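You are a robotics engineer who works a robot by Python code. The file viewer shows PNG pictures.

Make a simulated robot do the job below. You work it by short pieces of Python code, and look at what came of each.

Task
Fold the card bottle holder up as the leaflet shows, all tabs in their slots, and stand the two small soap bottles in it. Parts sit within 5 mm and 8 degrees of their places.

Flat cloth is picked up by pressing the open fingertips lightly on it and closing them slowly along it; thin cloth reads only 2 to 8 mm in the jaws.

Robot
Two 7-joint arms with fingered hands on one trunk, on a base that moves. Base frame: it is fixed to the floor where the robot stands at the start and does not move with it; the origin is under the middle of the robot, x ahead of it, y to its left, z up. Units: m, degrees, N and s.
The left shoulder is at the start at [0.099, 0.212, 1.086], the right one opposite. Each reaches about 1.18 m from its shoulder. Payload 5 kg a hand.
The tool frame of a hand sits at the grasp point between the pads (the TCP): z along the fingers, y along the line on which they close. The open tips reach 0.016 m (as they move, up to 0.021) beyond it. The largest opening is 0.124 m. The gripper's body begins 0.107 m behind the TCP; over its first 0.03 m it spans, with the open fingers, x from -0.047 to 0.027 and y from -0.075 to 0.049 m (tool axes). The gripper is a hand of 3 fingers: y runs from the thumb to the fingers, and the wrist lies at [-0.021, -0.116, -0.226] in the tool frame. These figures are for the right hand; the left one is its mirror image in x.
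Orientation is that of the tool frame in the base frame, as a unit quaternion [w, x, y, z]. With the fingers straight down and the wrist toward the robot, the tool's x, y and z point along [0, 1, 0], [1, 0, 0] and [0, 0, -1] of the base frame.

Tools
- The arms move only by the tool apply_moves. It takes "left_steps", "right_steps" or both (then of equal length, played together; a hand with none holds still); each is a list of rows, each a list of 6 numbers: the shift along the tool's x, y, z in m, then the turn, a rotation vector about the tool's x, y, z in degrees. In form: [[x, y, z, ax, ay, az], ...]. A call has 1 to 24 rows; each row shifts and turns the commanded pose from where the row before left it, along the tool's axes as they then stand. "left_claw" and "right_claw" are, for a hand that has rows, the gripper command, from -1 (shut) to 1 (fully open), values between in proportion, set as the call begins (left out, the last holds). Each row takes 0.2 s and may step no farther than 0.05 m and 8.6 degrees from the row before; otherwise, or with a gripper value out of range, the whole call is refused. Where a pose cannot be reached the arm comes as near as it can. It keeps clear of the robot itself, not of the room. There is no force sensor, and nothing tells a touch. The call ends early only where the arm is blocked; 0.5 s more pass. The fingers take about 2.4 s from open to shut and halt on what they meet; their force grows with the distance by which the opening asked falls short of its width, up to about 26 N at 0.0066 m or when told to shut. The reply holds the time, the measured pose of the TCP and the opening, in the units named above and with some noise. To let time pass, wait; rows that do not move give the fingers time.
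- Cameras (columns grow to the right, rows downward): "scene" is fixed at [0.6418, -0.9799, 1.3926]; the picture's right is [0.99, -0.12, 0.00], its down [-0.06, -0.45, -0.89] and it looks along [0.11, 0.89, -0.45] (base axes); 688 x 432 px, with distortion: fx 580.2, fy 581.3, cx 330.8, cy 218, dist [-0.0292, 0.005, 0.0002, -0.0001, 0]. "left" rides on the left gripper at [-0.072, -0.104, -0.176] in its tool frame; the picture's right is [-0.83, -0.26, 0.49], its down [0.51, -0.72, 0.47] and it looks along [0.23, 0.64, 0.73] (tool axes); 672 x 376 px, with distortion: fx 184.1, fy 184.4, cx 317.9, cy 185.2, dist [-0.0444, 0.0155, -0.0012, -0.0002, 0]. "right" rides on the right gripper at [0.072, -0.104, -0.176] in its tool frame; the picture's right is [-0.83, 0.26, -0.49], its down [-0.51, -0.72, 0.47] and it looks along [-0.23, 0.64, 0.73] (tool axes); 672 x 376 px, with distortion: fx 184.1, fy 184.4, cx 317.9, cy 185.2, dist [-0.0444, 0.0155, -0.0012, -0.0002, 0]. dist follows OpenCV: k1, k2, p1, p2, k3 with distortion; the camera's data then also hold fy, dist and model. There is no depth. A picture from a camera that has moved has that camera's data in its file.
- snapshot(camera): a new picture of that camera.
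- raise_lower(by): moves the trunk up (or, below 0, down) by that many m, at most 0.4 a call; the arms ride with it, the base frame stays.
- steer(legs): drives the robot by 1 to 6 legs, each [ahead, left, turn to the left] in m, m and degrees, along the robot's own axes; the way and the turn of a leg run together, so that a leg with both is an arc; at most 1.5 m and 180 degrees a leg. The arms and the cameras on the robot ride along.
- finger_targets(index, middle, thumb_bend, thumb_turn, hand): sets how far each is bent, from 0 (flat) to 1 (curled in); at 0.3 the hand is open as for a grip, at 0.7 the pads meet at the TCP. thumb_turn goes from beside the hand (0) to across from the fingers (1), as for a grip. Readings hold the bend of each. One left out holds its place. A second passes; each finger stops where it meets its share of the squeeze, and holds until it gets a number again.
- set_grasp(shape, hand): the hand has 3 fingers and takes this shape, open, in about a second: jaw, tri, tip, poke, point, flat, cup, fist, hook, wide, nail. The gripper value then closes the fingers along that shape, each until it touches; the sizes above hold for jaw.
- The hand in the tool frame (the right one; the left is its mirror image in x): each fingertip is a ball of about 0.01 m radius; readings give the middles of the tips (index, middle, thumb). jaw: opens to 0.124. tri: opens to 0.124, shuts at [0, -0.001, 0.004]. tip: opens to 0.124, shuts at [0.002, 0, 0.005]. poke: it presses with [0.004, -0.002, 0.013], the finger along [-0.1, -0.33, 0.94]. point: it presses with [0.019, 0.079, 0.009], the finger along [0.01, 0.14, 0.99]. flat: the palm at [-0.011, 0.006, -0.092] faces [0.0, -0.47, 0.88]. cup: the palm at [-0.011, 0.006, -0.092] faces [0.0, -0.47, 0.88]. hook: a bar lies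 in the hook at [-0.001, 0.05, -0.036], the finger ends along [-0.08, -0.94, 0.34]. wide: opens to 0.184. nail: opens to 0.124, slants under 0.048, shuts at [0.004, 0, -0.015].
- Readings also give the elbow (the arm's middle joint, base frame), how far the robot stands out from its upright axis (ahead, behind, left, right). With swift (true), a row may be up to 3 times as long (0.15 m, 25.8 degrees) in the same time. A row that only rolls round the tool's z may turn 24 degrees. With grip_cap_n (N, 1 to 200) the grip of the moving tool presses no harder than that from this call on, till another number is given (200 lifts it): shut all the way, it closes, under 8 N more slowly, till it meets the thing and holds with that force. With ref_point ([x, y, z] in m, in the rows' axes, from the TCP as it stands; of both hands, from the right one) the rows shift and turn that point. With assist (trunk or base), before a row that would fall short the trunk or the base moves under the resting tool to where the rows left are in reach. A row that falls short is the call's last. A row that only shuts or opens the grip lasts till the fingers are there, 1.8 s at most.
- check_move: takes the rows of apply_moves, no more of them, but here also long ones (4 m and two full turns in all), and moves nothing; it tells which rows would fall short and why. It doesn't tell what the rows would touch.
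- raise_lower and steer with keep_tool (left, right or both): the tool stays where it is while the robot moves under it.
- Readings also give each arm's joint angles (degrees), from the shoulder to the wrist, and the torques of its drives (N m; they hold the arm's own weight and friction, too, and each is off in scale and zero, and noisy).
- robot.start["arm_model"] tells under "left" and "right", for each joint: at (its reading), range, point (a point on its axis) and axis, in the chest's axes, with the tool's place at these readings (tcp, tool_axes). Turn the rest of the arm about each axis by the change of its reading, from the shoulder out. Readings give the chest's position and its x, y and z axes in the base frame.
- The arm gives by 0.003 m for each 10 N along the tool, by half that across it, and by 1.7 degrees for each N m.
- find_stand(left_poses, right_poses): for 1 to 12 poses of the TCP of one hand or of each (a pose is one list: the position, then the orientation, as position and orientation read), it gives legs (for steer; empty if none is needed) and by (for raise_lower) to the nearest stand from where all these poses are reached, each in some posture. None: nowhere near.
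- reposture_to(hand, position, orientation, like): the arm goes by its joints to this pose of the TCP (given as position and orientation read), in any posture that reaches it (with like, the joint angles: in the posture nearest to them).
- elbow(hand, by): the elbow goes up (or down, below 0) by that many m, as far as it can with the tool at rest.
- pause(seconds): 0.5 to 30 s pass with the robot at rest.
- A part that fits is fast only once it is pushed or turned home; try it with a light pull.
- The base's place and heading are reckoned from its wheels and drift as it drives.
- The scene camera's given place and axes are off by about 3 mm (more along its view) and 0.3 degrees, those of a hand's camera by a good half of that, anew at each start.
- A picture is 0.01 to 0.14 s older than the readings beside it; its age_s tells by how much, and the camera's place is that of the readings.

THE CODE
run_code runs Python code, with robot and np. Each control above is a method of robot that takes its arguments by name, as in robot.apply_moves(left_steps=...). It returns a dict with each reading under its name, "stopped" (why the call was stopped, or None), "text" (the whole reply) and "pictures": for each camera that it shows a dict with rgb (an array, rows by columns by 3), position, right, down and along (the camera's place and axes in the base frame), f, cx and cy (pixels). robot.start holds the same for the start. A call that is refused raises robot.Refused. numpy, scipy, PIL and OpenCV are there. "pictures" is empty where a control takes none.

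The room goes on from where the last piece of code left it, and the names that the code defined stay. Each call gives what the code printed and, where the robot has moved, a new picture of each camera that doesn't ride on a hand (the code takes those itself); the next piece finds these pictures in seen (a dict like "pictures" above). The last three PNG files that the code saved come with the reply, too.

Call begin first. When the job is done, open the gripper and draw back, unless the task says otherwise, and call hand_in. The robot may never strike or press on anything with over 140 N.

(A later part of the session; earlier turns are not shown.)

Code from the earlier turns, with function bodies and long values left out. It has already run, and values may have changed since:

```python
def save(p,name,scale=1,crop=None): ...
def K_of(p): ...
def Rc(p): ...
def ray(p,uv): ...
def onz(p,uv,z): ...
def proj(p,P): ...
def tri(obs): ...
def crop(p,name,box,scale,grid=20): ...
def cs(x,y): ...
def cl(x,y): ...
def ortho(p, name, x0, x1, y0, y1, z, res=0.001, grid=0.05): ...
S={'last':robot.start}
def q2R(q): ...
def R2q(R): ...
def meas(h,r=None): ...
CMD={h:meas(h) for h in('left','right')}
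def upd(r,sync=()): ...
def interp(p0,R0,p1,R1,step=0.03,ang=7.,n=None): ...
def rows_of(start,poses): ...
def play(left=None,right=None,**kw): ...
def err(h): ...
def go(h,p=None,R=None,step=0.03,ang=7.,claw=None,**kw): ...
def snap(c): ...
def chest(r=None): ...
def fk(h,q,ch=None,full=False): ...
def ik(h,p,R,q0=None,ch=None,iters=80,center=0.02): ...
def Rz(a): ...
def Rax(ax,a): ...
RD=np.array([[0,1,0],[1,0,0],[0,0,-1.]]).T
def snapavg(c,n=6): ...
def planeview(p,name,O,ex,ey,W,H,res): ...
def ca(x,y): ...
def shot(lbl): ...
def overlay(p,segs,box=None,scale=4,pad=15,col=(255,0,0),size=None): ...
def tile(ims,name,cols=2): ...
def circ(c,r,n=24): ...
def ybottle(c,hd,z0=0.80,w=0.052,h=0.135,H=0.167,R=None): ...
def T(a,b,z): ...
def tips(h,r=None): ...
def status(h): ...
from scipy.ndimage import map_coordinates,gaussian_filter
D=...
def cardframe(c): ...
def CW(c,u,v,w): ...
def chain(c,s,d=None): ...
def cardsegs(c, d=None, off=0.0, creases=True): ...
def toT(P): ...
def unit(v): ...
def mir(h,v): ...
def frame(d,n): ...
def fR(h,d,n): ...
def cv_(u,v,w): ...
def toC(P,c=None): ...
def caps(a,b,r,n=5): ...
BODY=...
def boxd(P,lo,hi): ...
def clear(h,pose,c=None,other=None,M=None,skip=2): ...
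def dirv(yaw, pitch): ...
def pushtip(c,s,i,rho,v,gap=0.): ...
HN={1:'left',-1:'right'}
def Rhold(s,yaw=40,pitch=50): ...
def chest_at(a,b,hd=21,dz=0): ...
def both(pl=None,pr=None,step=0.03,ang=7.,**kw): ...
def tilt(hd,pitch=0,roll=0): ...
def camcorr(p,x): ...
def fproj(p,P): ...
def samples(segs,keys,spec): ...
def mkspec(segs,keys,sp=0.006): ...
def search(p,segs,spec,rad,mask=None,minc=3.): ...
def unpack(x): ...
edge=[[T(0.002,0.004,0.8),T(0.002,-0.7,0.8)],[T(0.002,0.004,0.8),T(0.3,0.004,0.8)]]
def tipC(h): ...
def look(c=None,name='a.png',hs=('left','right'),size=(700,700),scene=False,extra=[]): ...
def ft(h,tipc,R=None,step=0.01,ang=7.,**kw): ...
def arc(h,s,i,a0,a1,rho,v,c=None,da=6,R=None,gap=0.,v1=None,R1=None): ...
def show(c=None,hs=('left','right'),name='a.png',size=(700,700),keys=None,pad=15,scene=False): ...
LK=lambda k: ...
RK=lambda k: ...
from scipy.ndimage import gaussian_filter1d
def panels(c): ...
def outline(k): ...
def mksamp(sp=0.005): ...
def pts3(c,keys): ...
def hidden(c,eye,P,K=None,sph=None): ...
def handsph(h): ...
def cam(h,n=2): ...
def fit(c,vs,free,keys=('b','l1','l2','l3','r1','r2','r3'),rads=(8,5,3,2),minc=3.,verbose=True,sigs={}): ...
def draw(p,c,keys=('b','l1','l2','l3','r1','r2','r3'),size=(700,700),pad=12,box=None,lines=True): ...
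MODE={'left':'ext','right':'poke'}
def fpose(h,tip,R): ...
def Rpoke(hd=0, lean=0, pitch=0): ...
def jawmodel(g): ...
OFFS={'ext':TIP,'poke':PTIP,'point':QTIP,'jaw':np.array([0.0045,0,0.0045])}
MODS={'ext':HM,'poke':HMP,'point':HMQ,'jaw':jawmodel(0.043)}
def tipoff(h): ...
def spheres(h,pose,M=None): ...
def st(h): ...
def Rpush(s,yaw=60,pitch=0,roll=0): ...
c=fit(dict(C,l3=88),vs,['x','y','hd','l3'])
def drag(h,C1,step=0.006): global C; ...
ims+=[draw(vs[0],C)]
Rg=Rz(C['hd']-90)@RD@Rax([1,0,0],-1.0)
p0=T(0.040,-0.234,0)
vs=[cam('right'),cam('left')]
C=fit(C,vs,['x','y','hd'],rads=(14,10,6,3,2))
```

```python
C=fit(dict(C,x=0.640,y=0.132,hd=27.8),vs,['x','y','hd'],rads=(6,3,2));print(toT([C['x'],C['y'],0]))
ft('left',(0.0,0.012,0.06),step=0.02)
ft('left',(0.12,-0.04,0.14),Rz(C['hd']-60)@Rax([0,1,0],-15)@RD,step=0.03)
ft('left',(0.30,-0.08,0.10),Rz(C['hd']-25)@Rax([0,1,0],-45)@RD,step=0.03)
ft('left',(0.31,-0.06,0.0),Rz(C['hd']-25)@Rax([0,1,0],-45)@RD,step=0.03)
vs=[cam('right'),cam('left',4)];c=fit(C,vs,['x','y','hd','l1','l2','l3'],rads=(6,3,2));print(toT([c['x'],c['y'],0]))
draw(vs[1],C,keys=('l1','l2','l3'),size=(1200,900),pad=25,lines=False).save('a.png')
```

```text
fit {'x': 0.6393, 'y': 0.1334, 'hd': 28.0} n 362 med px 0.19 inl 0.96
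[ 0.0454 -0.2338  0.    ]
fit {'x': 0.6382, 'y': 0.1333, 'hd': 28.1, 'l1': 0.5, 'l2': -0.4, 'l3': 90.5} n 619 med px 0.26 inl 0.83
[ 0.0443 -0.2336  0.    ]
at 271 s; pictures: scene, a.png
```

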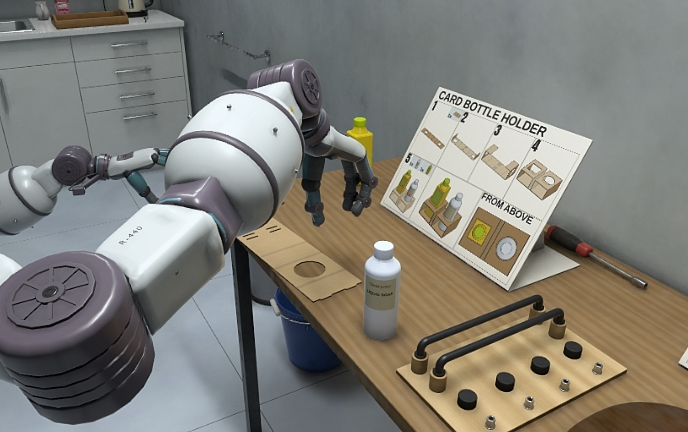

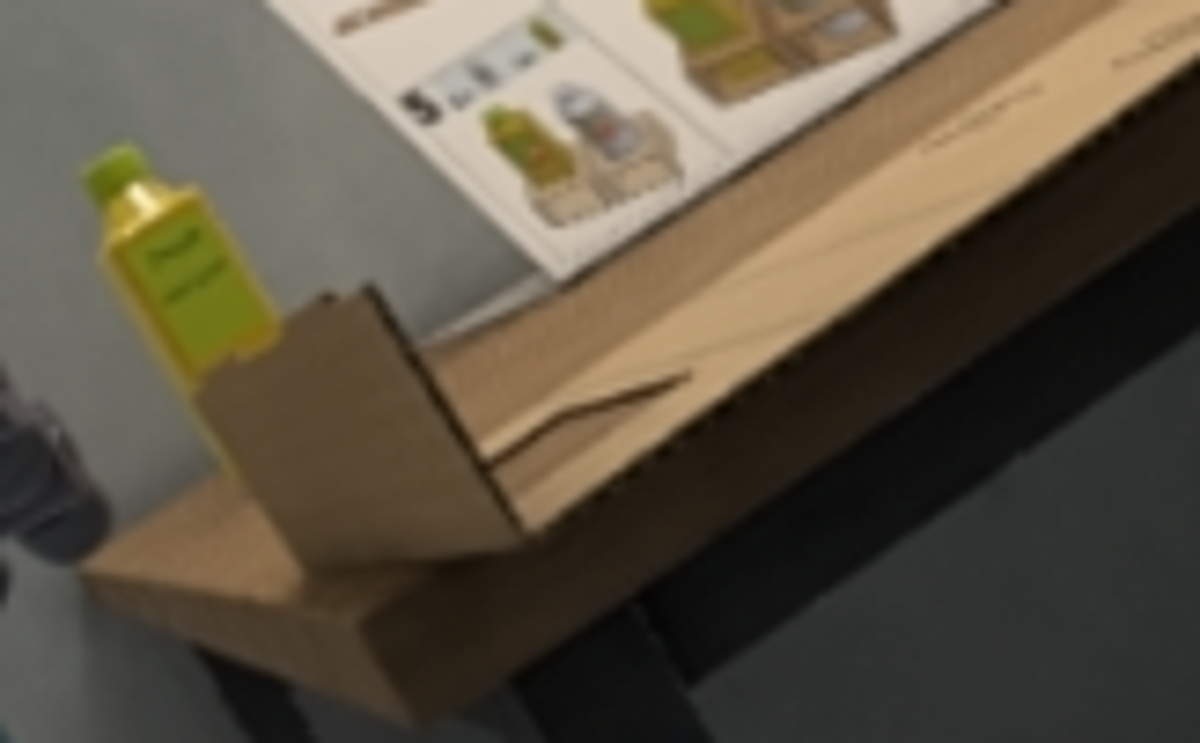

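```python
C=dict(c,l1=0,l2=0,l3=90)
ft('left',(0.31,-0.06,0.12),step=0.03)
ft('left',(0.15,-0.03,0.16),Rz(C['hd']-35)@Rax([0,1,0],-10)@RD,step=0.03)
ft('right',(-0.243,0.015,0.04),Rpoke(0,-2.5,-0.3),step=0.025,claw=-0.35)
ft('right',(-0.243,0.015,0.016));ft('right',(-0.243,0.015,0.008));st('right')
p0=T(0.031,-0.234,0);drag('right',dict(C,x=p0[0],y=p0[1],hd=21.0));st('right')
vs=[cam('right'),cam('left')];C=fit(C,vs,['x','y','hd'],rads=(14,10,6,3,2));print(toT([C['x'],C['y'],0]))
tile([draw(p,C) for p in vs],'a.png')
```

```text
right ref [-243.8   14.9   13. ] cmd [-243.   15.    8.] rot 0.7 tips [[-240.5, 45.3, 12.5], [-263.1, 45.8, 13.8], [-248.3, -16.3, 13.7]] tq [32.47, 4.11, 14.52, 1.19, 0.13, 0.2, 0.16]
right ref [-245.    14.8   12.3] cmd [-243.   15.    8.] rot 0.7 tips [[-241.3, 43.8, 11.6], [-264.5, 45.5, 13.1], [-249.3, -16.5, 13.0]] tq [30.43, 4.24, 12.76, 1.33, 0.08, -0.11, 0.14]
fit {'x': 0.6235, 'y': 0.1255, 'hd': 23.8} n 477 med px 0.19 inl 0.95
[ 0.0279 -0.2356  0.    ]
at 279 s; pictures: scene, a.png
```

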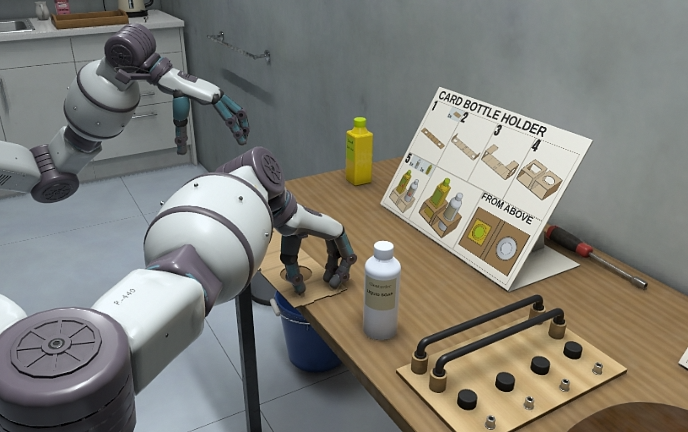

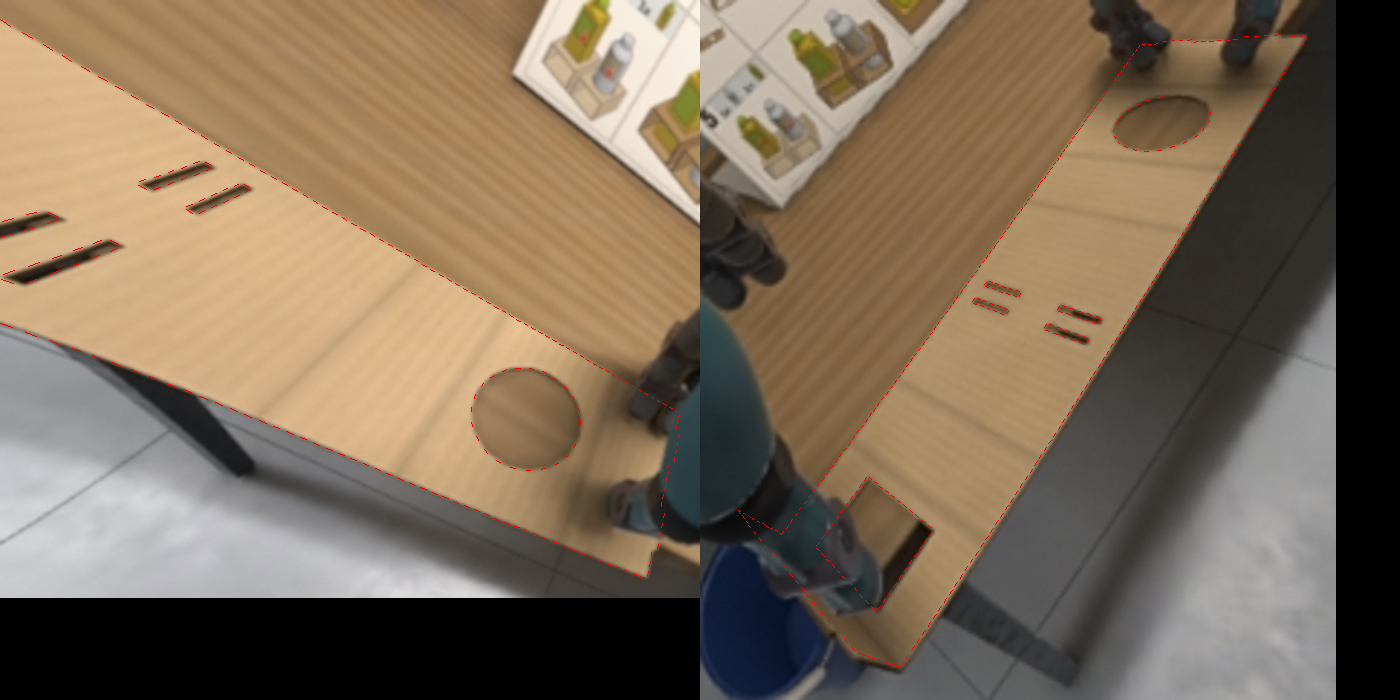

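```python
go('left',claw=-1)
Rl=Rpoke(0,0,40)
ft('left',(0.13,-0.10,0.06),Rl,step=0.03)
ft('left',(0.13,-0.085,0.0),step=0.02);print(toC(tips('left'))*1000)
off=toC(tips('left'))[:,1].max()-toC(CMD['left'][0]+Rl@tipoff('left'))[1]+0.0105
dw=toC(tips('left'))[:2,2].mean()+0.001
ft('left',(0.13,-0.055-off-0.001,-dw),step=0.01);print(toC(tips('left'))*1000)
p0=T(0.031,-0.2355,0);C1=dict(C,x=p0[0],y=p0[1],hd=20.5)
O0,R0=cardframe(C);O1,R1=cardframe(C1);Q=R1@R0.T
both(*[(O1+Q@(CMD[h][0]-O0)+(cv_(0,0.001,0) if h=='left' else 0),Q@CMD[h][1]) for h in('left','right')],step=0.003);C=C1
ft('left',(0.13,-0.10,0.0),step=0.01);ft('left',(0.13,-0.08,0.10),step=0.03)
go('right',CMD['right'][0]+cv_(0,0,0.06),step=0.015)
vs=[cam('right'),cam('left')];C=fit(C,vs,['x','y','hd'],rads=(14,10,6,3,2));print(toT([C['x'],C['y'],0]))
tile([draw(p,C) for p in vs],'a.png')
```

```text
[[124.9221 -83.293    2.6947]
 [151.8273 -81.5715   4.612 ]
 [137.8224 -88.0218   2.9795]]
[[122.7503 -68.7314  -3.923 ]
 [149.6548 -67.0101  -1.9954]
 [135.6495 -73.4619  -3.6188]]
fit {'x': 0.6262, 'y': 0.127, 'hd': 20.5} n 451 med px 0.75 inl 0.55
[ 0.031  -0.2352  0.    ]
at 295 s; pictures: scene, a.png
```

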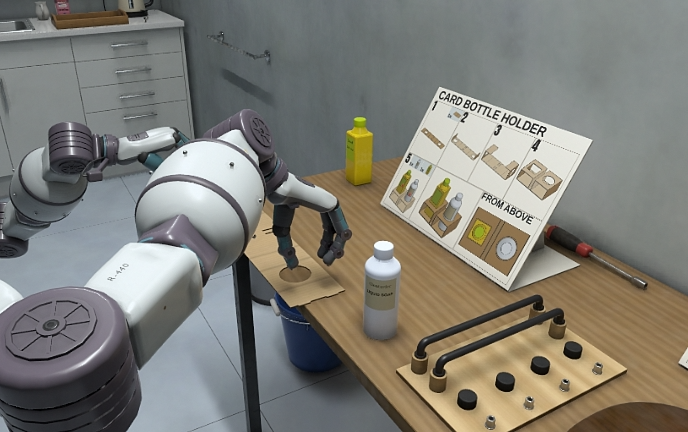

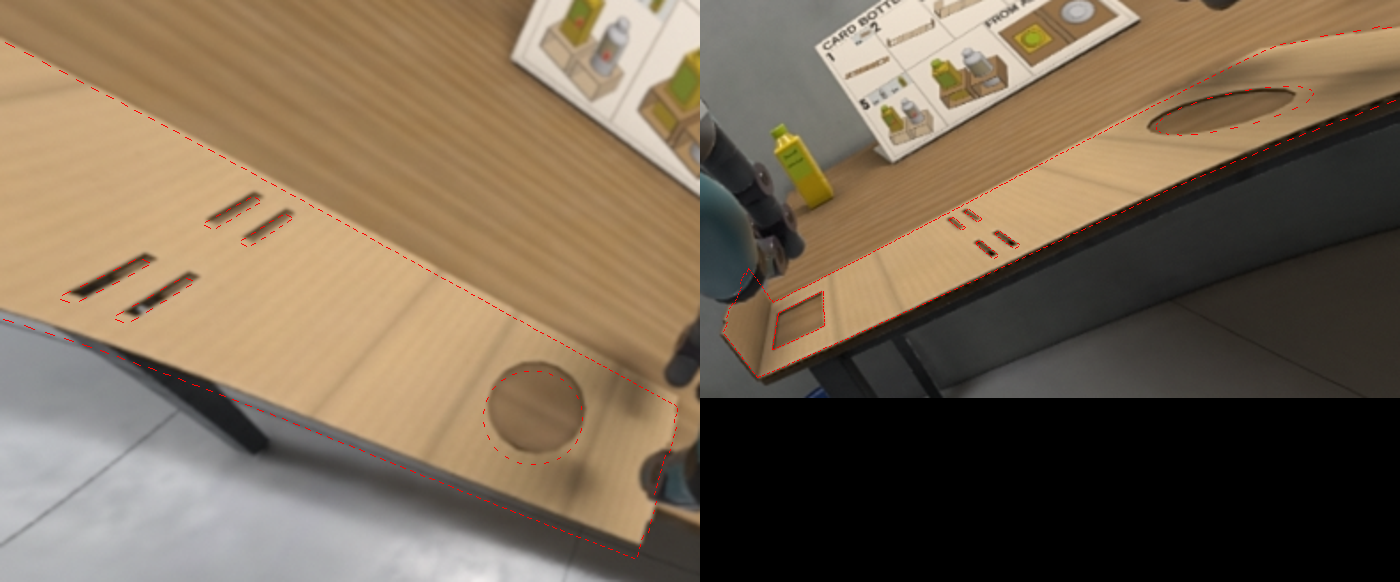

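```python
def fit(c,vs,free,keys=('b','l1','l2','l3','r1','r2','r3'),rads=(8,6,4,3,2,2),minc=2.5,verbose=True,sigs={}):
    c=dict(c);sg=np.array([sigs.get(k,{'x':.01,'y':.01,'z':.001,'hd':4}.get(k,15.)) for k in free]);x0=np.array([c.get(k,0.) for k in free],float);x=x0.copy();h=D['th']/2
    ims_=[np.sqrt(p['rgb'].astype(float))*16 for p in vs]
    for rad in rads:
        c.update(zip(free,x));P,Tg,M,N,K=pts3(c,keys);obs=[]
        for p,im in zip(vs,ims_):
            eye=np.array(p['position']);sgn=np.sign(((eye-P)*N).sum(1));side=((eye-P)*M).sum(1)>0
            A=P+N*(sgn*h)[:,None];Bq=P+N*(np.where(side,-sgn,sgn)*h)[:,None]
            uv=(fproj(p,A)+fproj(p,Bq))/2;tg=fproj(p,P+Tg*0.001)-fproj(p,P);tg/=np.linalg.norm(tg,axis=1)[:,None]+1e-9;n=np.stack([-tg[:,1],tg[:,0]],1)
            H,W=p['rgb'].shape[:2]
            ok=(uv[:,0]>4)&(uv[:,0]<W-5)&(uv[:,1]>4)&(uv[:,1]<H-5)&((P-eye)@np.array(p['along'])>0.02)&~hidden(c,eye,P,K,p.get('sph'))
            if rad>3: ok&=~((K=='b')&(np.abs(toC(P,c)[:,1])<0.05))
            ss=np.arange(-rad-2,rad+2.01,0.25);pr=0
            for tt in(-1.5,0,1.5):
                g=uv[:,None]+ss[None,:,None]*n[:,None]+tt*tg[:,None]
                pr=pr+np.stack([map_coordinates(im[...,ch],[g[...,1],g[...,0]],order=1,mode='nearest') for ch in range(3)],-1)/3
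            sc=np.linalg.norm(gaussian_filter1d(pr,2.5,axis=1,order=1),axis=2)*4*np.exp(-0.5*(ss/(rad*1.2+1))**2)[None]
            j=sc[:,4:-4].argmax(1)+4;ok&=(sc[np.arange(len(j)),j]>minc)&(j>4)&(j<len(ss)-5)
            obs.append((ok,uv+ss[j][:,None]*n,n,sgn,side))
        def res2(x):
            cc=dict(c);cc.update(zip(free,x));P,_,_,N,_=pts3(cc,keys);A=[];B_=[]
            for p,(ok,uv,n,sgn,side) in zip(vs,obs):
                A.append(((fproj(p,(P+N*(sgn*h)[:,None])[ok])-uv[ok])*n[ok]).sum(1));B_.append(((fproj(p,(P+N*(np.where(side,-sgn,sgn)*h)[:,None])[ok])-uv[ok])*n[ok]).sum(1))
            return np.concatenate(A),np.concatenate(B_)
        for it in range(4):
            a,b=res2(x);pick=np.abs(a)<np.abs(b);r_=np.where(pick,a,b)
            J=np.stack([(np.where(pick,*res2(x+np.eye(len(x))[i]*sg*0.01))-r_)/0.01 for i in range(len(x))],1)
            s=max(0.5,rad/3);w=0.25/(s*s+r_*r_)
            Hs=J.T@(J*w[:,None])+np.eye(len(x));x=x-sg*np.linalg.solve(Hs,J.T@(w*r_)+(x-x0)/sg)
    c.update(zip(free,[float(v) for v in x]));a,b=res2(x);r_=np.minimum(np.abs(a),np.abs(b));sd=np.sqrt(np.diag(np.linalg.inv(Hs)))*sg
    if verbose:print('fit',{k:(round(c[k],4) if k in'xyz' else '%.1f±%.1f'%(c[k],e)) for k,e in zip(free,sd)},'n',len(r_),'med px %.2f'%np.median(r_),'inl %.2f'%np.mean(r_<0.8))
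    return c
C=fit(C,vs,['x','y','hd'],rads=(14,10,6,3,2,2));print(toT([C['x'],C['y'],0]))
tile([draw(p,C) for p in vs],'a.png')
```

```text
fit {'x': 0.6292, 'y': 0.1291, 'hd': '21.5±0.1'} n 513 med px 0.23 inl 0.98
[ 0.0345 -0.2343  0.    ]
at 295 s; pictures: a.png
```

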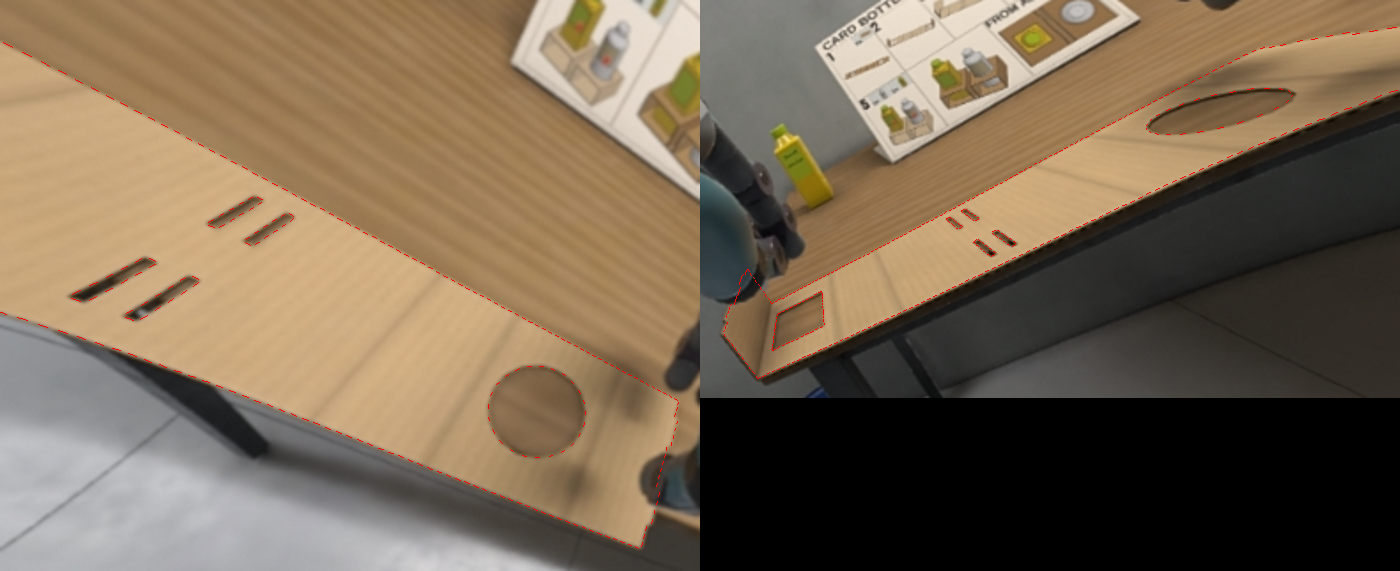

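```python
ft('right',(-0.243,-0.06,0.12),step=0.03)
upd(robot.set_grasp(shape='point',hand='right'));MODE['right']='point'
RHl=Rpoke(0,2.5,-0.3);hp=fpose('left',CW(C,-0.1555,0.0,0.0105),RHl)
def path(s,i,keys,rho,c=None,da=6):
    # keys: (angle,v,yaw,pitch[,gap])
    out=[];h=HN[s];c=dict(c or C);k=('l' if s>0 else 'r')+str(i+1)
    keys=[np.array(list(x)+[0]*(5-len(x)),float) for x in keys]
    for A,B_ in zip(keys,keys[1:]):
        n=max(1,int(np.ceil(max(abs(B_[0]-A[0])/da,abs(B_[1]-A[1])/0.01,abs(B_[2]-A[2])/5,abs(B_[3]-A[3])/5))))
        for j in range(0 if not out else 1,n+1):
            a,v,yw,pi,g=A+(B_-A)*j/n;c[k]=a;out.append((dict(c),fpose(h,pushtip(c,s,i,rho,v,g),Rpush(s,yw,pi))))
    return out
def chk(h,pth,other=None,every=1):
    for c,ps_ in pth[::every]:print({k:round(v) for k,v in c.items() if k[0] in'lr' and v},clear(h,ps_,c,other))
pth=path(-1,2,[(-20,-0.0485,40,0),(50,-0.0485,40,0),(80,-0.03,52,15),(110,-0.01,60,25),(136,-0.01,60,30)],0.040)
chk('right',pth,hp,2)
ft('left',(-0.05,0.0,0.12),RHl,step=0.03,claw=0.07)
both(fpose('left',CW(C,-0.1555,0.0,0.04),RHl),fpose('right',CW(C,-0.29,-0.11,0.06),pth[0][1][1]),step=0.02)
ft('right',(-0.275,-0.09,-0.027),step=0.02)
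vs=[cam('right'),cam('left')];C=fit(C,vs,['x','y','hd'])
tile([overlay(p,list(cardsegs(C).values())+edge,box=(0,0,672,376),scale=2) for p in vs],'a.png',1)
```

```text
{'l3': 90, 'r3': -20} {'table': 12.0, 'tiptable': 2.7, 'white': 111.7, 'card': -4.9, 'hand': 90.4}
{'l3': 90, 'r3': -8} {'table': 12.0, 'tiptable': 2.7, 'white': 107.7, 'card': -1.6, 'hand': 92.5}
{'l3': 90, 'r3': 3} {'table': 11.9, 'tiptable': 2.6, 'white': 105.1, 'card': 1.7, 'hand': 93.2}
{'l3': 90, 'r3': 15} {'table': 11.9, 'tiptable': 2.6, 'white': 104.0, 'card': 4.9, 'hand': 92.6}
{'l3': 90, 'r3': 27} {'table': 13.6, 'tiptable': 5.4, 'white': 104.2, 'card': 8.1, 'hand': 90.8}
{'l3': 90, 'r3': 38} {'table': 17.6, 'tiptable': 11.2, 'white': 105.5, 'card': 10.9, 'hand': 87.9}
{'l3': 90, 'r3': 50} {'table': 22.8, 'tiptable': 17.7, 'white': 107.8, 'card': 13.4, 'hand': 84.0}
{'l3': 90, 'r3': 62} {'table': 24.9, 'tiptable': 21.8, 'white': 101.0, 'card': 15.2, 'hand': 78.1}
{'l3': 90, 'r3': 74} {'table': 29.0, 'tiptable': 26.9, 'white': 92.9, 'card': 17.0, 'hand': 71.9}
{'l3': 90, 'r3': 86} {'table': 33.5, 'tiptable': 31.0, 'white': 82.8, 'card': 18.2, 'hand': 65.3}
{'l3': 90, 'r3': 98} {'table': 36.5, 'tiptable': 33.4, 'white': 75.9, 'card': 18.8, 'hand': 53.6}
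{'l3': 90, 'r3': 110} {'table': 37.7, 'tiptable': 34.0, 'white': 71.6, 'card': 18.7, 'hand': 36.5}
{'l3': 90, 'r3': 120} {'table': 37.2, 'tiptable': 33.1, 'white': 77.6, 'card': 17.9, 'hand': 28.7}
{'l3': 90, 'r3': 131} {'table': 35.4, 'tiptable': 30.8, 'white': 83.8, 'card': 16.8, 'hand': 23.3}
fit {'x': 0.6285, 'y': 0.128, 'hd': '21.7±0.1'} n 537 med px 0.20 inl 0.83
at 306 s; pictures: scene, a.png
```

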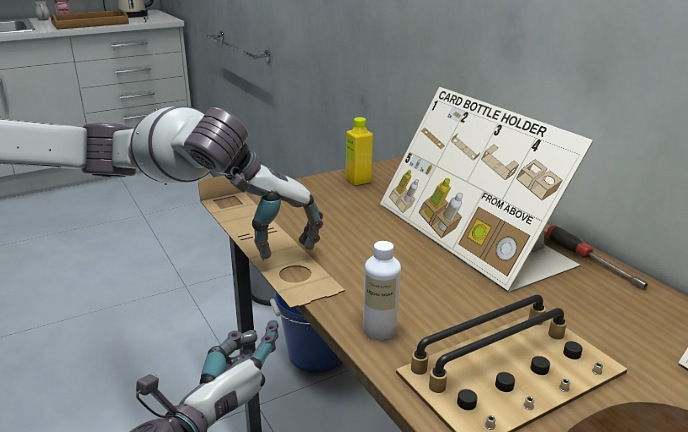

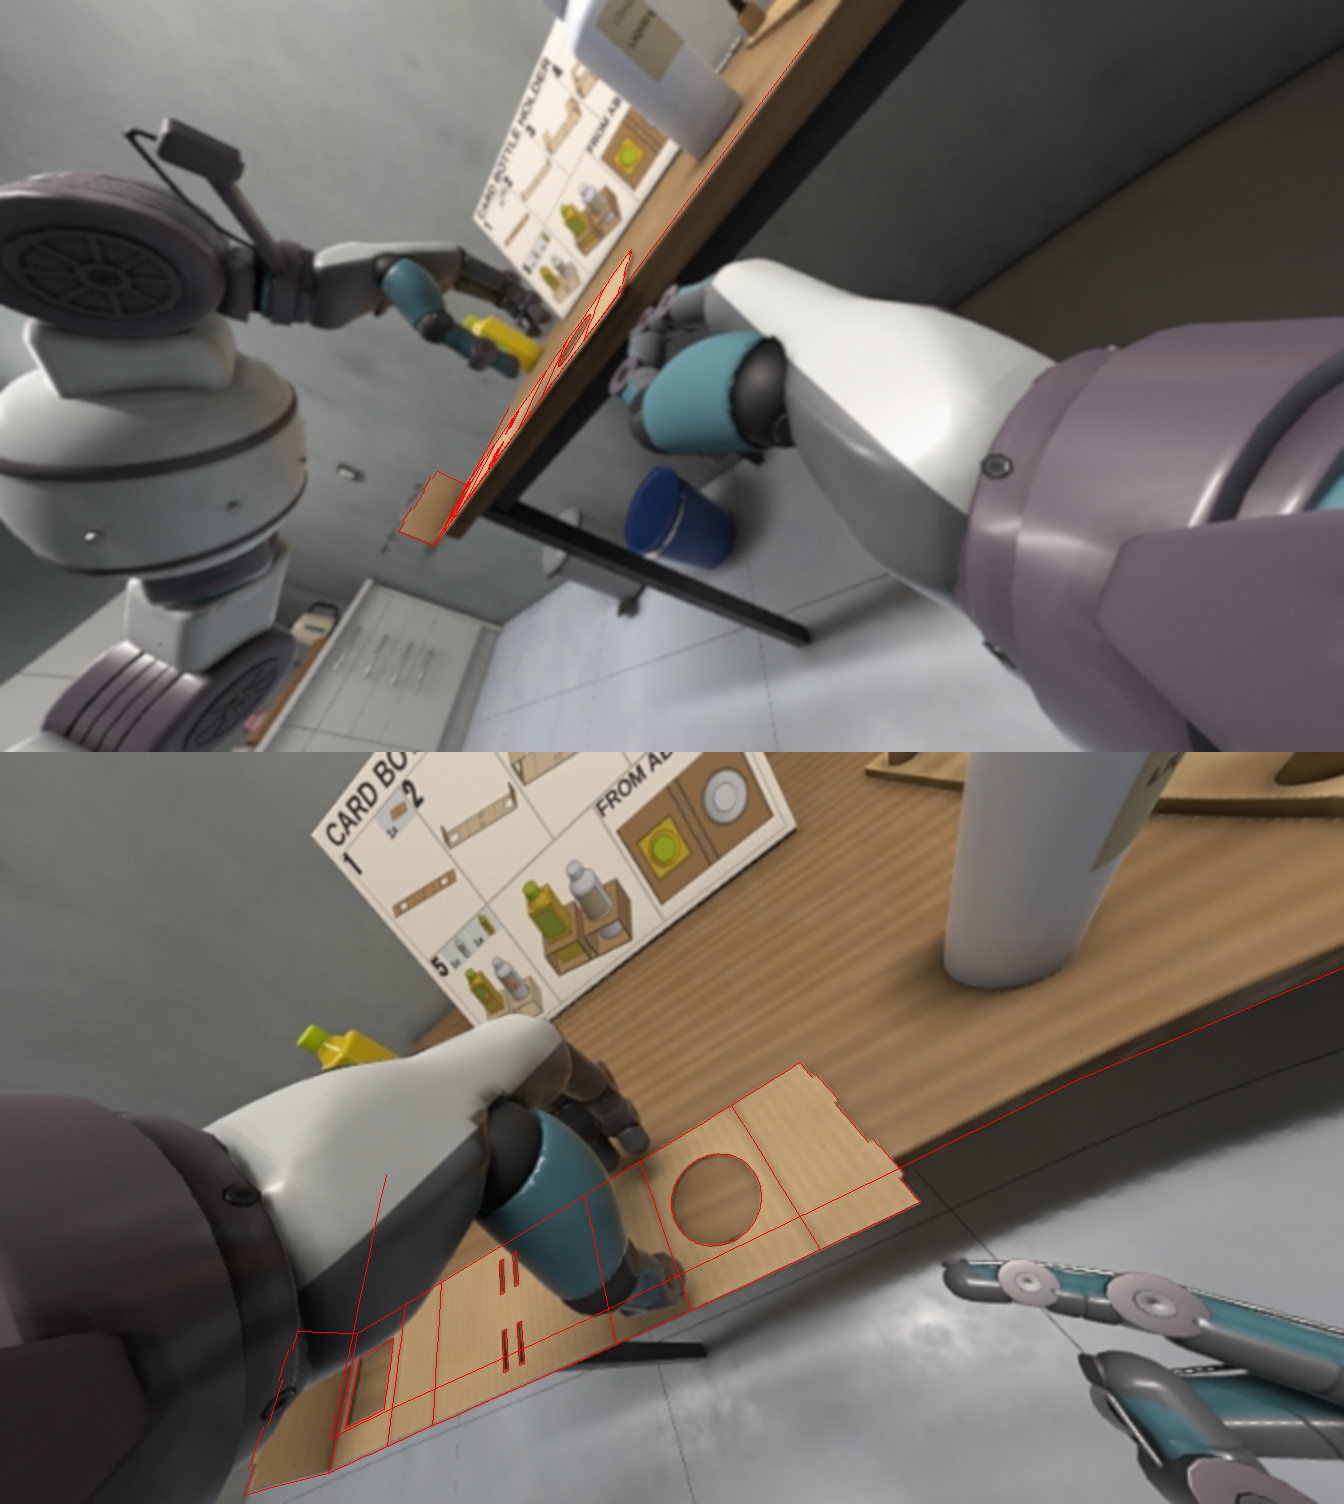

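```python
ft('left',(-0.1555,0.0,0.016));ft('left',(-0.1555,0.0,0.006));st('left')
pth=path(-1,2,[(-20,-0.047,40,0),(50,-0.046,40,0)],0.040)
go('right',*pth[0][1],step=0.01);st('right')
play(right=[x[1] for x in pth[1:]]);st('right');st('left')
vs=[cam('left'),cam('right')];c=fit(dict(C,r3=48),vs,['x','y','hd','r1','r2','r3'])
tile([draw(p,c,keys=('r1','r2','r3'),pad=25) for p in vs],'a.png')
```

```text
left ref [-156.    -1.4   12. ] cmd [-155.5   -0.     6. ] rot 0.8 tips [[-159.3, 41.3, 10.9], [-136.4, 40.0, 12.4], [-151.7, -45.2, 13.3]] tq [39.7, -2.26, 12.66, 6.89, -0.24, 0.58, 0.07]
right ref [-256.5  -50.3  -26.8] cmd [-256.1  -47.   -25.9] rot 0.5 tips [[-256.8, -49.8, -26.8]] tq [15.49, 19.57, 11.1, 13.43, 0.54, 1.11, 0.19]
right ref [-259.5  -46.7   21. ] cmd [-258.7  -46.    22.3] rot 0.5 tips [[-259.7, -46.2, 21.0]] tq [16.91, 20.58, 11.09, 14.4, 0.85, 1.62, -0.15]
left ref [-155.8   -1.3   15.2] cmd [-155.5   -0.     6. ] rot 1.4 tips [[-159.1, 41.4, 14.6], [-136.2, 40.1, 16.0], [-151.4, -44.9, 15.9]] tq [34.95, -0.4, 9.94, 5.09, -0.06, 0.52, 0.15]
fit {'x': 0.6288, 'y': 0.1285, 'hd': '22.0±0.1', 'r1': '-1.0±0.7', 'r2': '8.9±1.4', 'r3': '23.9±1.4'} n 447 med px 0.31 inl 0.83
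at 313 s; pictures: scene, a.png
```

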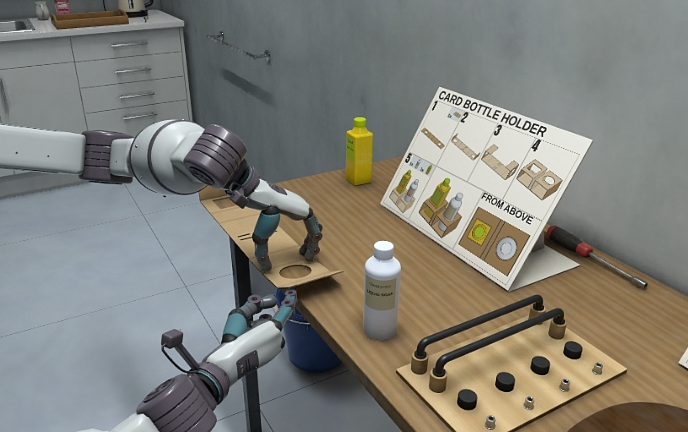

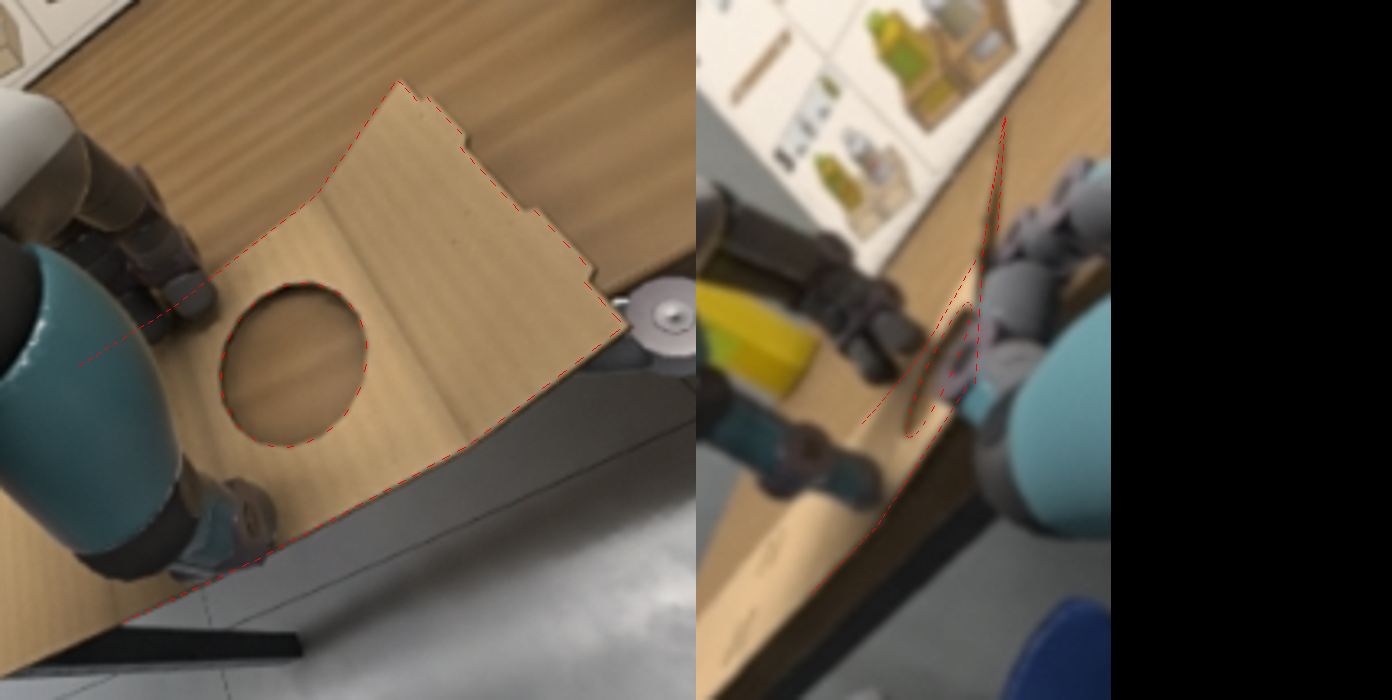

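```python
pth=path(-1,2,[(50,-0.046,40,0),(80,-0.03,52,15),(110,-0.01,60,25)],0.040)
play(right=[x[1] for x in pth[1:]]);st('right');st('left')
vs=[cam('left'),cam('right')];c=fit(dict(C,r3=106),vs,['x','y','hd','r1','r2','r3'])
tile([draw(p,c,keys=('r1','r2','r3'),pad=25) for p in vs],'a.png')
```

```text
right ref [-222.7   -9.9   43.8] cmd [-221.5  -10.    42. ] rot 0.4 tips [[-222.9, -9.5, 43.5]] tq [26.34, 23.59, 15.06, 8.28, 0.67, 1.64, -0.15]
left ref [-155.5   -1.2   11.5] cmd [-155.5   -0.     6. ] rot 0.7 tips [[-160.5, 42.6, 11.2], [-135.9, 40.2, 11.7], [-151.6, -45.6, 12.1]] tq [38.52, -1.53, 11.43, 5.66, -0.11, 0.56, 0.08]
fit {'x': 0.6288, 'y': 0.1301, 'hd': '21.6±0.1', 'r1': '-0.8±1.6', 'r2': '2.8±3.0', 'r3': '100.2±1.9'} n 270 med px 0.24 inl 0.84
at 316 s; pictures: scene, a.png
```

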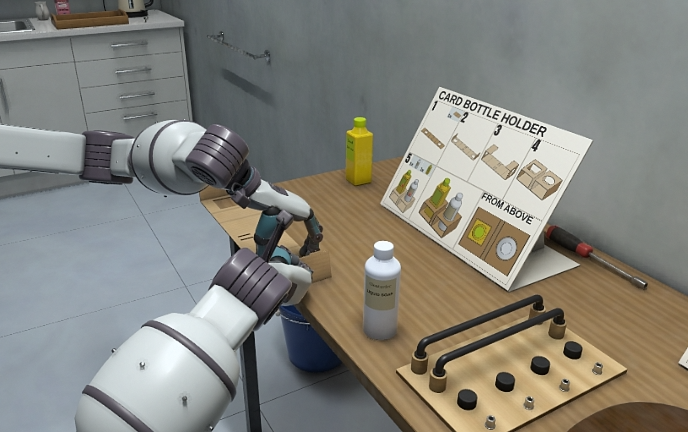

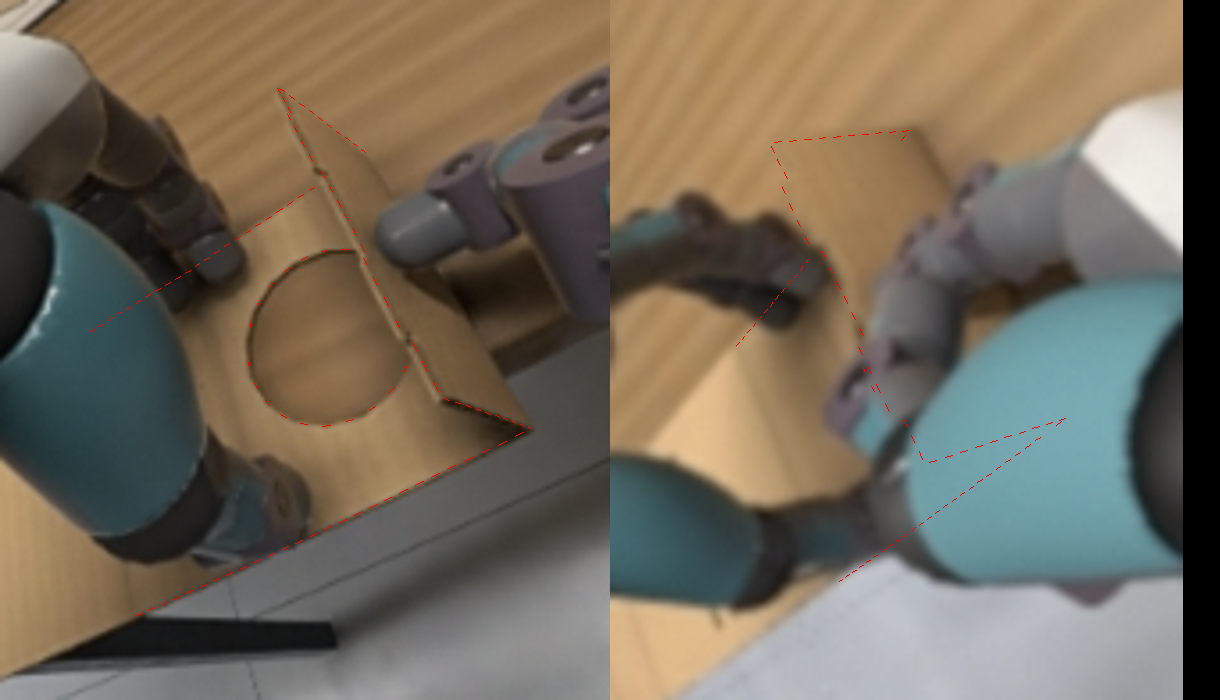

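```python
C=dict(c,r1=0,r2=0)
pth=path(-1,2,[(110,-0.01,60,25),(135,-0.01,60,30)],0.040)
play(right=[x[1] for x in pth]);st('right')
vs=[cam('left'),cam('right')];c=fit(dict(C,r3=130),vs,['x','y','hd','r3']);ims=[draw(vs[0],c,keys=('r1','r2','r3'))]
pth=path(-1,2,[(135,-0.01,60,30,0.001),(68,-0.01,60,22,0.003)],0.040,da=8)
play(right=[x[1] for x in pth[1:]])
vs=[cam('left'),cam('right')];c=fit(dict(C,r3=88),vs,['x','y','hd','r2','r3'],sigs={'r2':1.5});ims+=[draw(p,c,keys=('r1','r2','r3')) for p in vs]
tile(ims,'a.png')
```

```text
right ref [-205.1   -9.6   37.6] cmd [-203.9  -10.    37.5] rot 0.6 tips [[-205.7, -8.2, 35.6]] tq [27.42, 19.77, 13.87, 8.36, 0.92, 1.05, -0.18]
fit {'x': 0.6275, 'y': 0.13, 'hd': '22.0±0.1', 'r3': '131.3±1.0'} n 199 med px 0.14 inl 0.93
fit {'x': 0.628, 'y': 0.1301, 'hd': '22.0±0.1', 'r2': '-0.7±0.4', 'r3': '89.4±0.7'} n 323 med px 0.23 inl 0.91
at 320 s; pictures: scene, a.png
```

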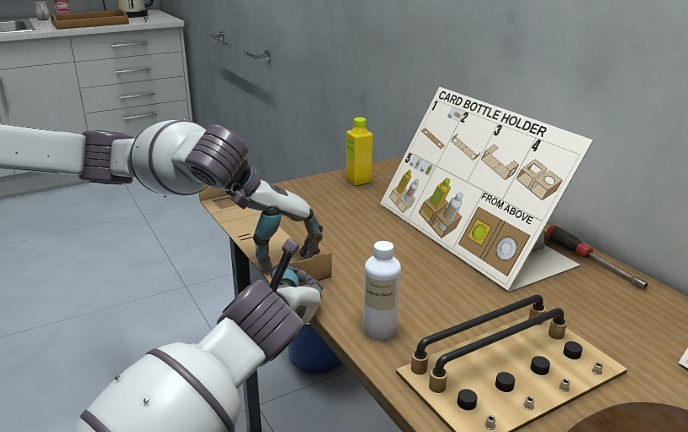

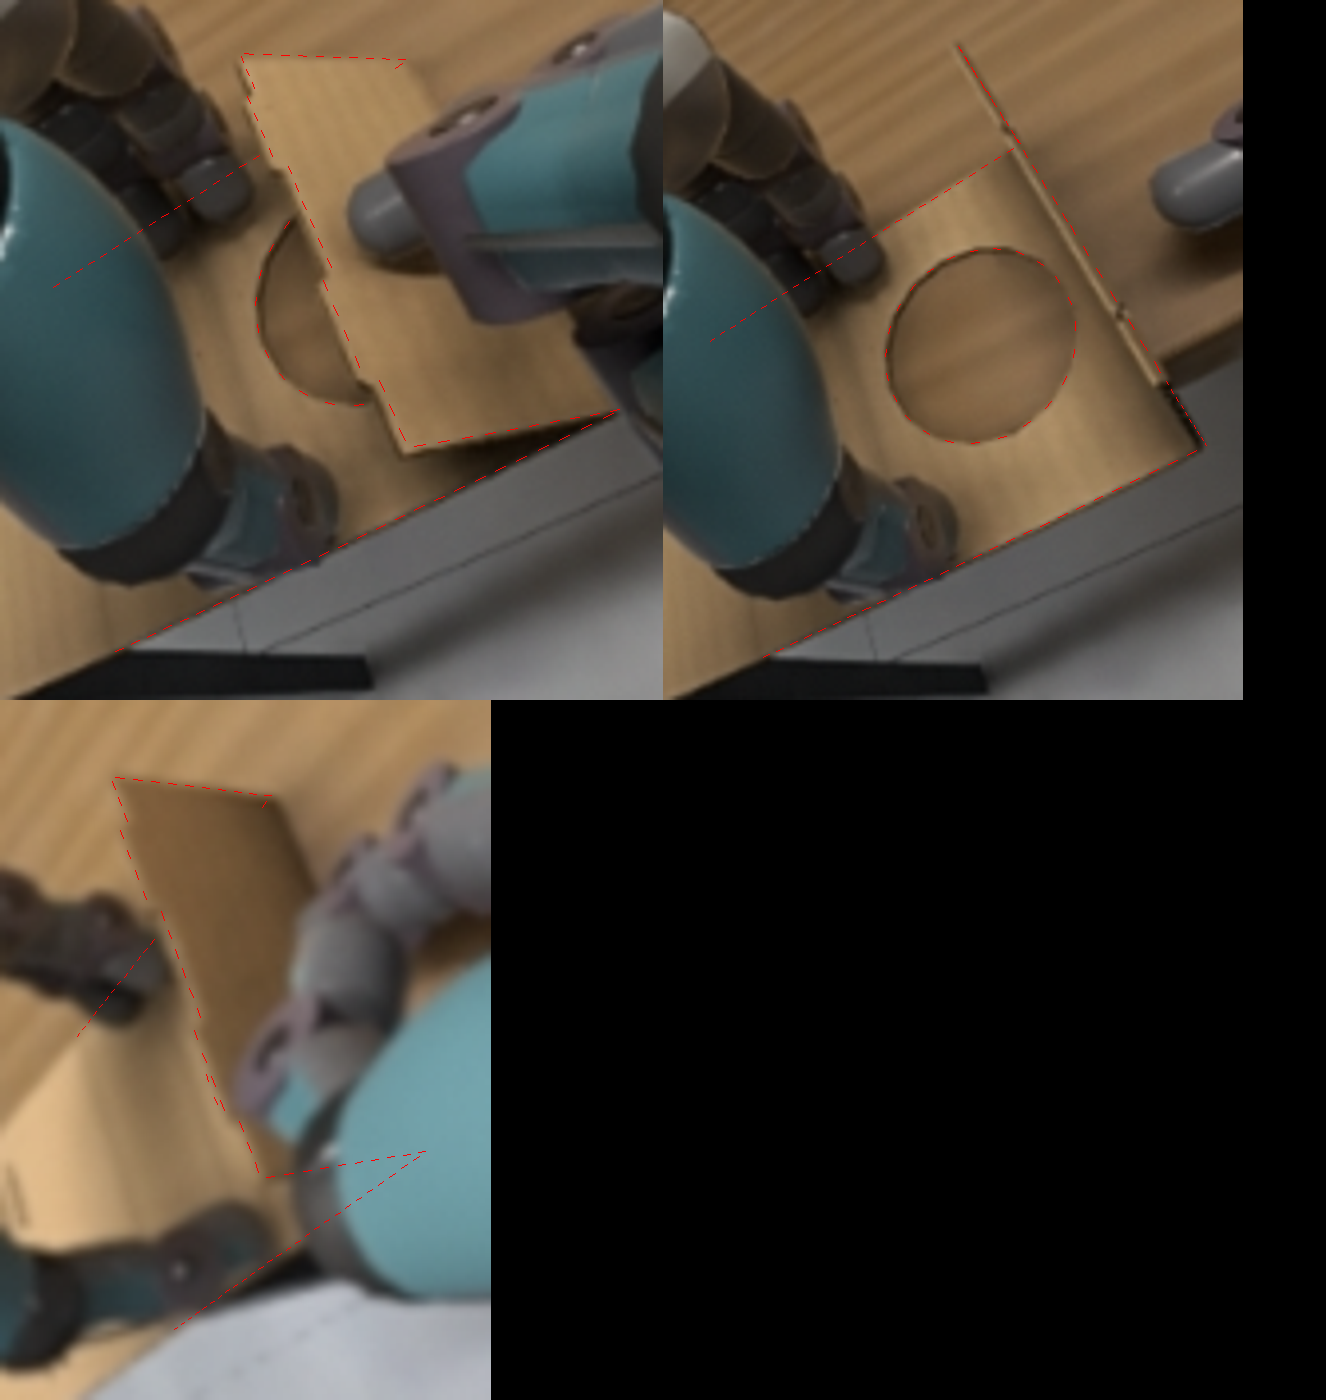

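```python
C=dict(c,r1=0,r2=0,r3=89.5)
OFFS['fing']=np.array([-0.0035,0.0712,0.0045])
MODS['fing']=np.array([[0.009,0.071,0.004,.0105],[-0.016,0.072,0.005,.0105]]+caps((0.009,0.08,-0.012),(0.01,0.083,-0.042),0.012,4)+caps((0.01,0.083,-0.042),(0.010,0.047,-0.092),0.012)+caps((-0.016,0.084,-0.005),(-0.016,0.085,-0.038),0.012,4)+caps((-0.016,0.085,-0.038),(-0.015,0.047,-0.092),0.012)
   +caps((0,-0.072,0.002),(0,-0.055,-0.06),0.0125)+caps((0,-0.055,-0.06),(0,-0.04,-0.11),0.018,4)+BODY)
def Rfing(s,yaw=20,pitch=22): return Rz(C['hd']+s*yaw)@Rax([0,1,0],-(90-pitch))@RD
MODE['left']='fing'
hp=fpose('left',CW(C,-0.117,-0.012,0.0105),Rfing(-1));print((toC(spheres('left',hp)[0][:2])*1000).round(1),ik('left',*hp))
pth=path(-1,1,[(-12,-0.047,35,0),(30,-0.046,35,0),(60,-0.042,50,5),(102,-0.040,60,15)],0.066,da=5)
chk('right',pth,hp,3)
for a in(0,60,90,105):print(a,clear('left',hp,dict(C,r2=a)))
```

```text
[[-128.6  -16.8   10.5]
 [-105.5   -7.    11.1]] (array([ 85.0769,  29.3001, -89.3478, 108.1158, -60.131 , -65.5831, 104.8885]), np.float64(1.4973865190106342e-05), np.float64(0.0017117407410248268))
{'l3': 90, 'r3': 90, 'r2': -12} {'table': 11.4, 'tiptable': 0.8, 'white': 149.7, 'card': -2.8, 'hand': 68.7}
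{'l3': 90, 'r3': 90, 'r2': 2} {'table': 11.0, 'tiptable': 0.4, 'white': 144.4, 'card': 1.0, 'hand': 67.5}
{'l3': 90, 'r3': 90, 'r2': 16} {'table': 12.1, 'tiptable': 3.0, 'white': 143.4, 'card': 4.8, 'hand': 65.5}
{'l3': 90, 'r3': 90, 'r2': 30} {'table': 21.3, 'tiptable': 15.9, 'white': 145.5, 'card': 8.3, 'hand': 61.3}
{'l3': 90, 'r3': 90, 'r2': 45} {'table': 33.1, 'tiptable': 30.4, 'white': 135.9, 'card': 12.1, 'hand': 54.3}
{'l3': 90, 'r3': 90, 'r2': 60} {'table': 44.7, 'tiptable': 43.1, 'white': 128.6, 'card': 15.6, 'hand': 46.1}
{'l3': 90, 'r3': 90, 'r2': 74} {'table': 50.6, 'tiptable': 52.2, 'white': 132.4, 'card': 17.7, 'hand': 37.4}
{'l3': 90, 'r3': 90, 'r2': 88} {'table': 55.8, 'tiptable': 57.8, 'white': 139.1, 'card': 18.8, 'hand': 27.5}
{'l3': 90, 'r3': 90, 'r2': 102} {'table': 59.8, 'tiptable': 59.5, 'white': 148.1, 'card': 18.9, 'hand': 17.5}
0 {'table': 15.6, 'tiptable': 2.8, 'white': 241.1, 'card': 12.8}
60 {'table': 15.6, 'tiptable': 2.8, 'white': 241.1, 'card': 12.8}
90 {'table': 15.6, 'tiptable': 2.8, 'white': 241.1, 'card': 6.4}
105 {'table': 15.6, 'tiptable': 2.8, 'white': 241.1, 'card': -0.7}
at 320 s; pictures: none, as the robot has not moved
```

```python
for yaw,pi,u,v in((10,14,0.122,-0.02),(10,10,0.122,-0.02),(15,14,0.12,-0.018),(0,14,0.118,-0.02)):
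    hp=fpose('left',CW(C,-u,v,0.0105),Rfing(-1,yaw,pi));print(yaw,pi,(toC(spheres('left',hp)[0][:2])*1000).round(1).tolist(),clear('left',hp,dict(C,r2=105),pth[-1][1]),ik('left',*hp)[0].round())
MODE['left']='jaw'
both(fpose('left',CW(C,-0.15,0.0,0.05),RHl),fpose('right',CW(C,-0.275,-0.08,0.04),Rpush(-1,50,10)),step=0.015)
ft('left',(-0.05,-0.08,0.12),step=0.03,claw=1)
MODE['left']='fing'
ft('left',(-0.08,-0.10,0.08),Rfing(-1,10,12),step=0.03,ang=8)
print(S['last']['left_joint angles'],err('left'))
```

```text
10 14 [[-134.2, -22.7, 10.4], [-109.8, -17.2, 11.2]] {'table': 13.9, 'tiptable': 2.7, 'white': 236.5, 'card': -7.2, 'hand': 19.4} [ 89.  22. -98. 101. -64. -84. 106.]
10 10 [[-134.2, -22.7, 10.4], [-109.8, -17.2, 11.2]] {'table': 13.0, 'tiptable': 2.7, 'white': 236.5, 'card': -6.8, 'hand': 21.7} [ 88.  21. -98.  98. -69. -85. 109.]
15 14 [[-131.9, -21.8, 10.4], [-108.1, -14.1, 11.2]] {'table': 13.8, 'tiptable': 2.7, 'white': 238.6, 'card': -3.9, 'hand': 20.7} [ 86.  25. -95. 102. -68. -76. 109.]
0 14 [[-130.5, -20.5, 10.4], [-105.5, -19.3, 11.2]] {'table': 13.8, 'tiptable': 2.7, 'white': 239.8, 'card': -8.3, 'hand': 18.2} [ 88.  17. -98.  99. -62. -94. 101.]
[100.1, 25.9, -110.8, 118.3, -60.9, -98.9, 102.3] (array([-1.3, -2.2,  1.6]), 0.4)
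at 326 s; pictures: scene
```

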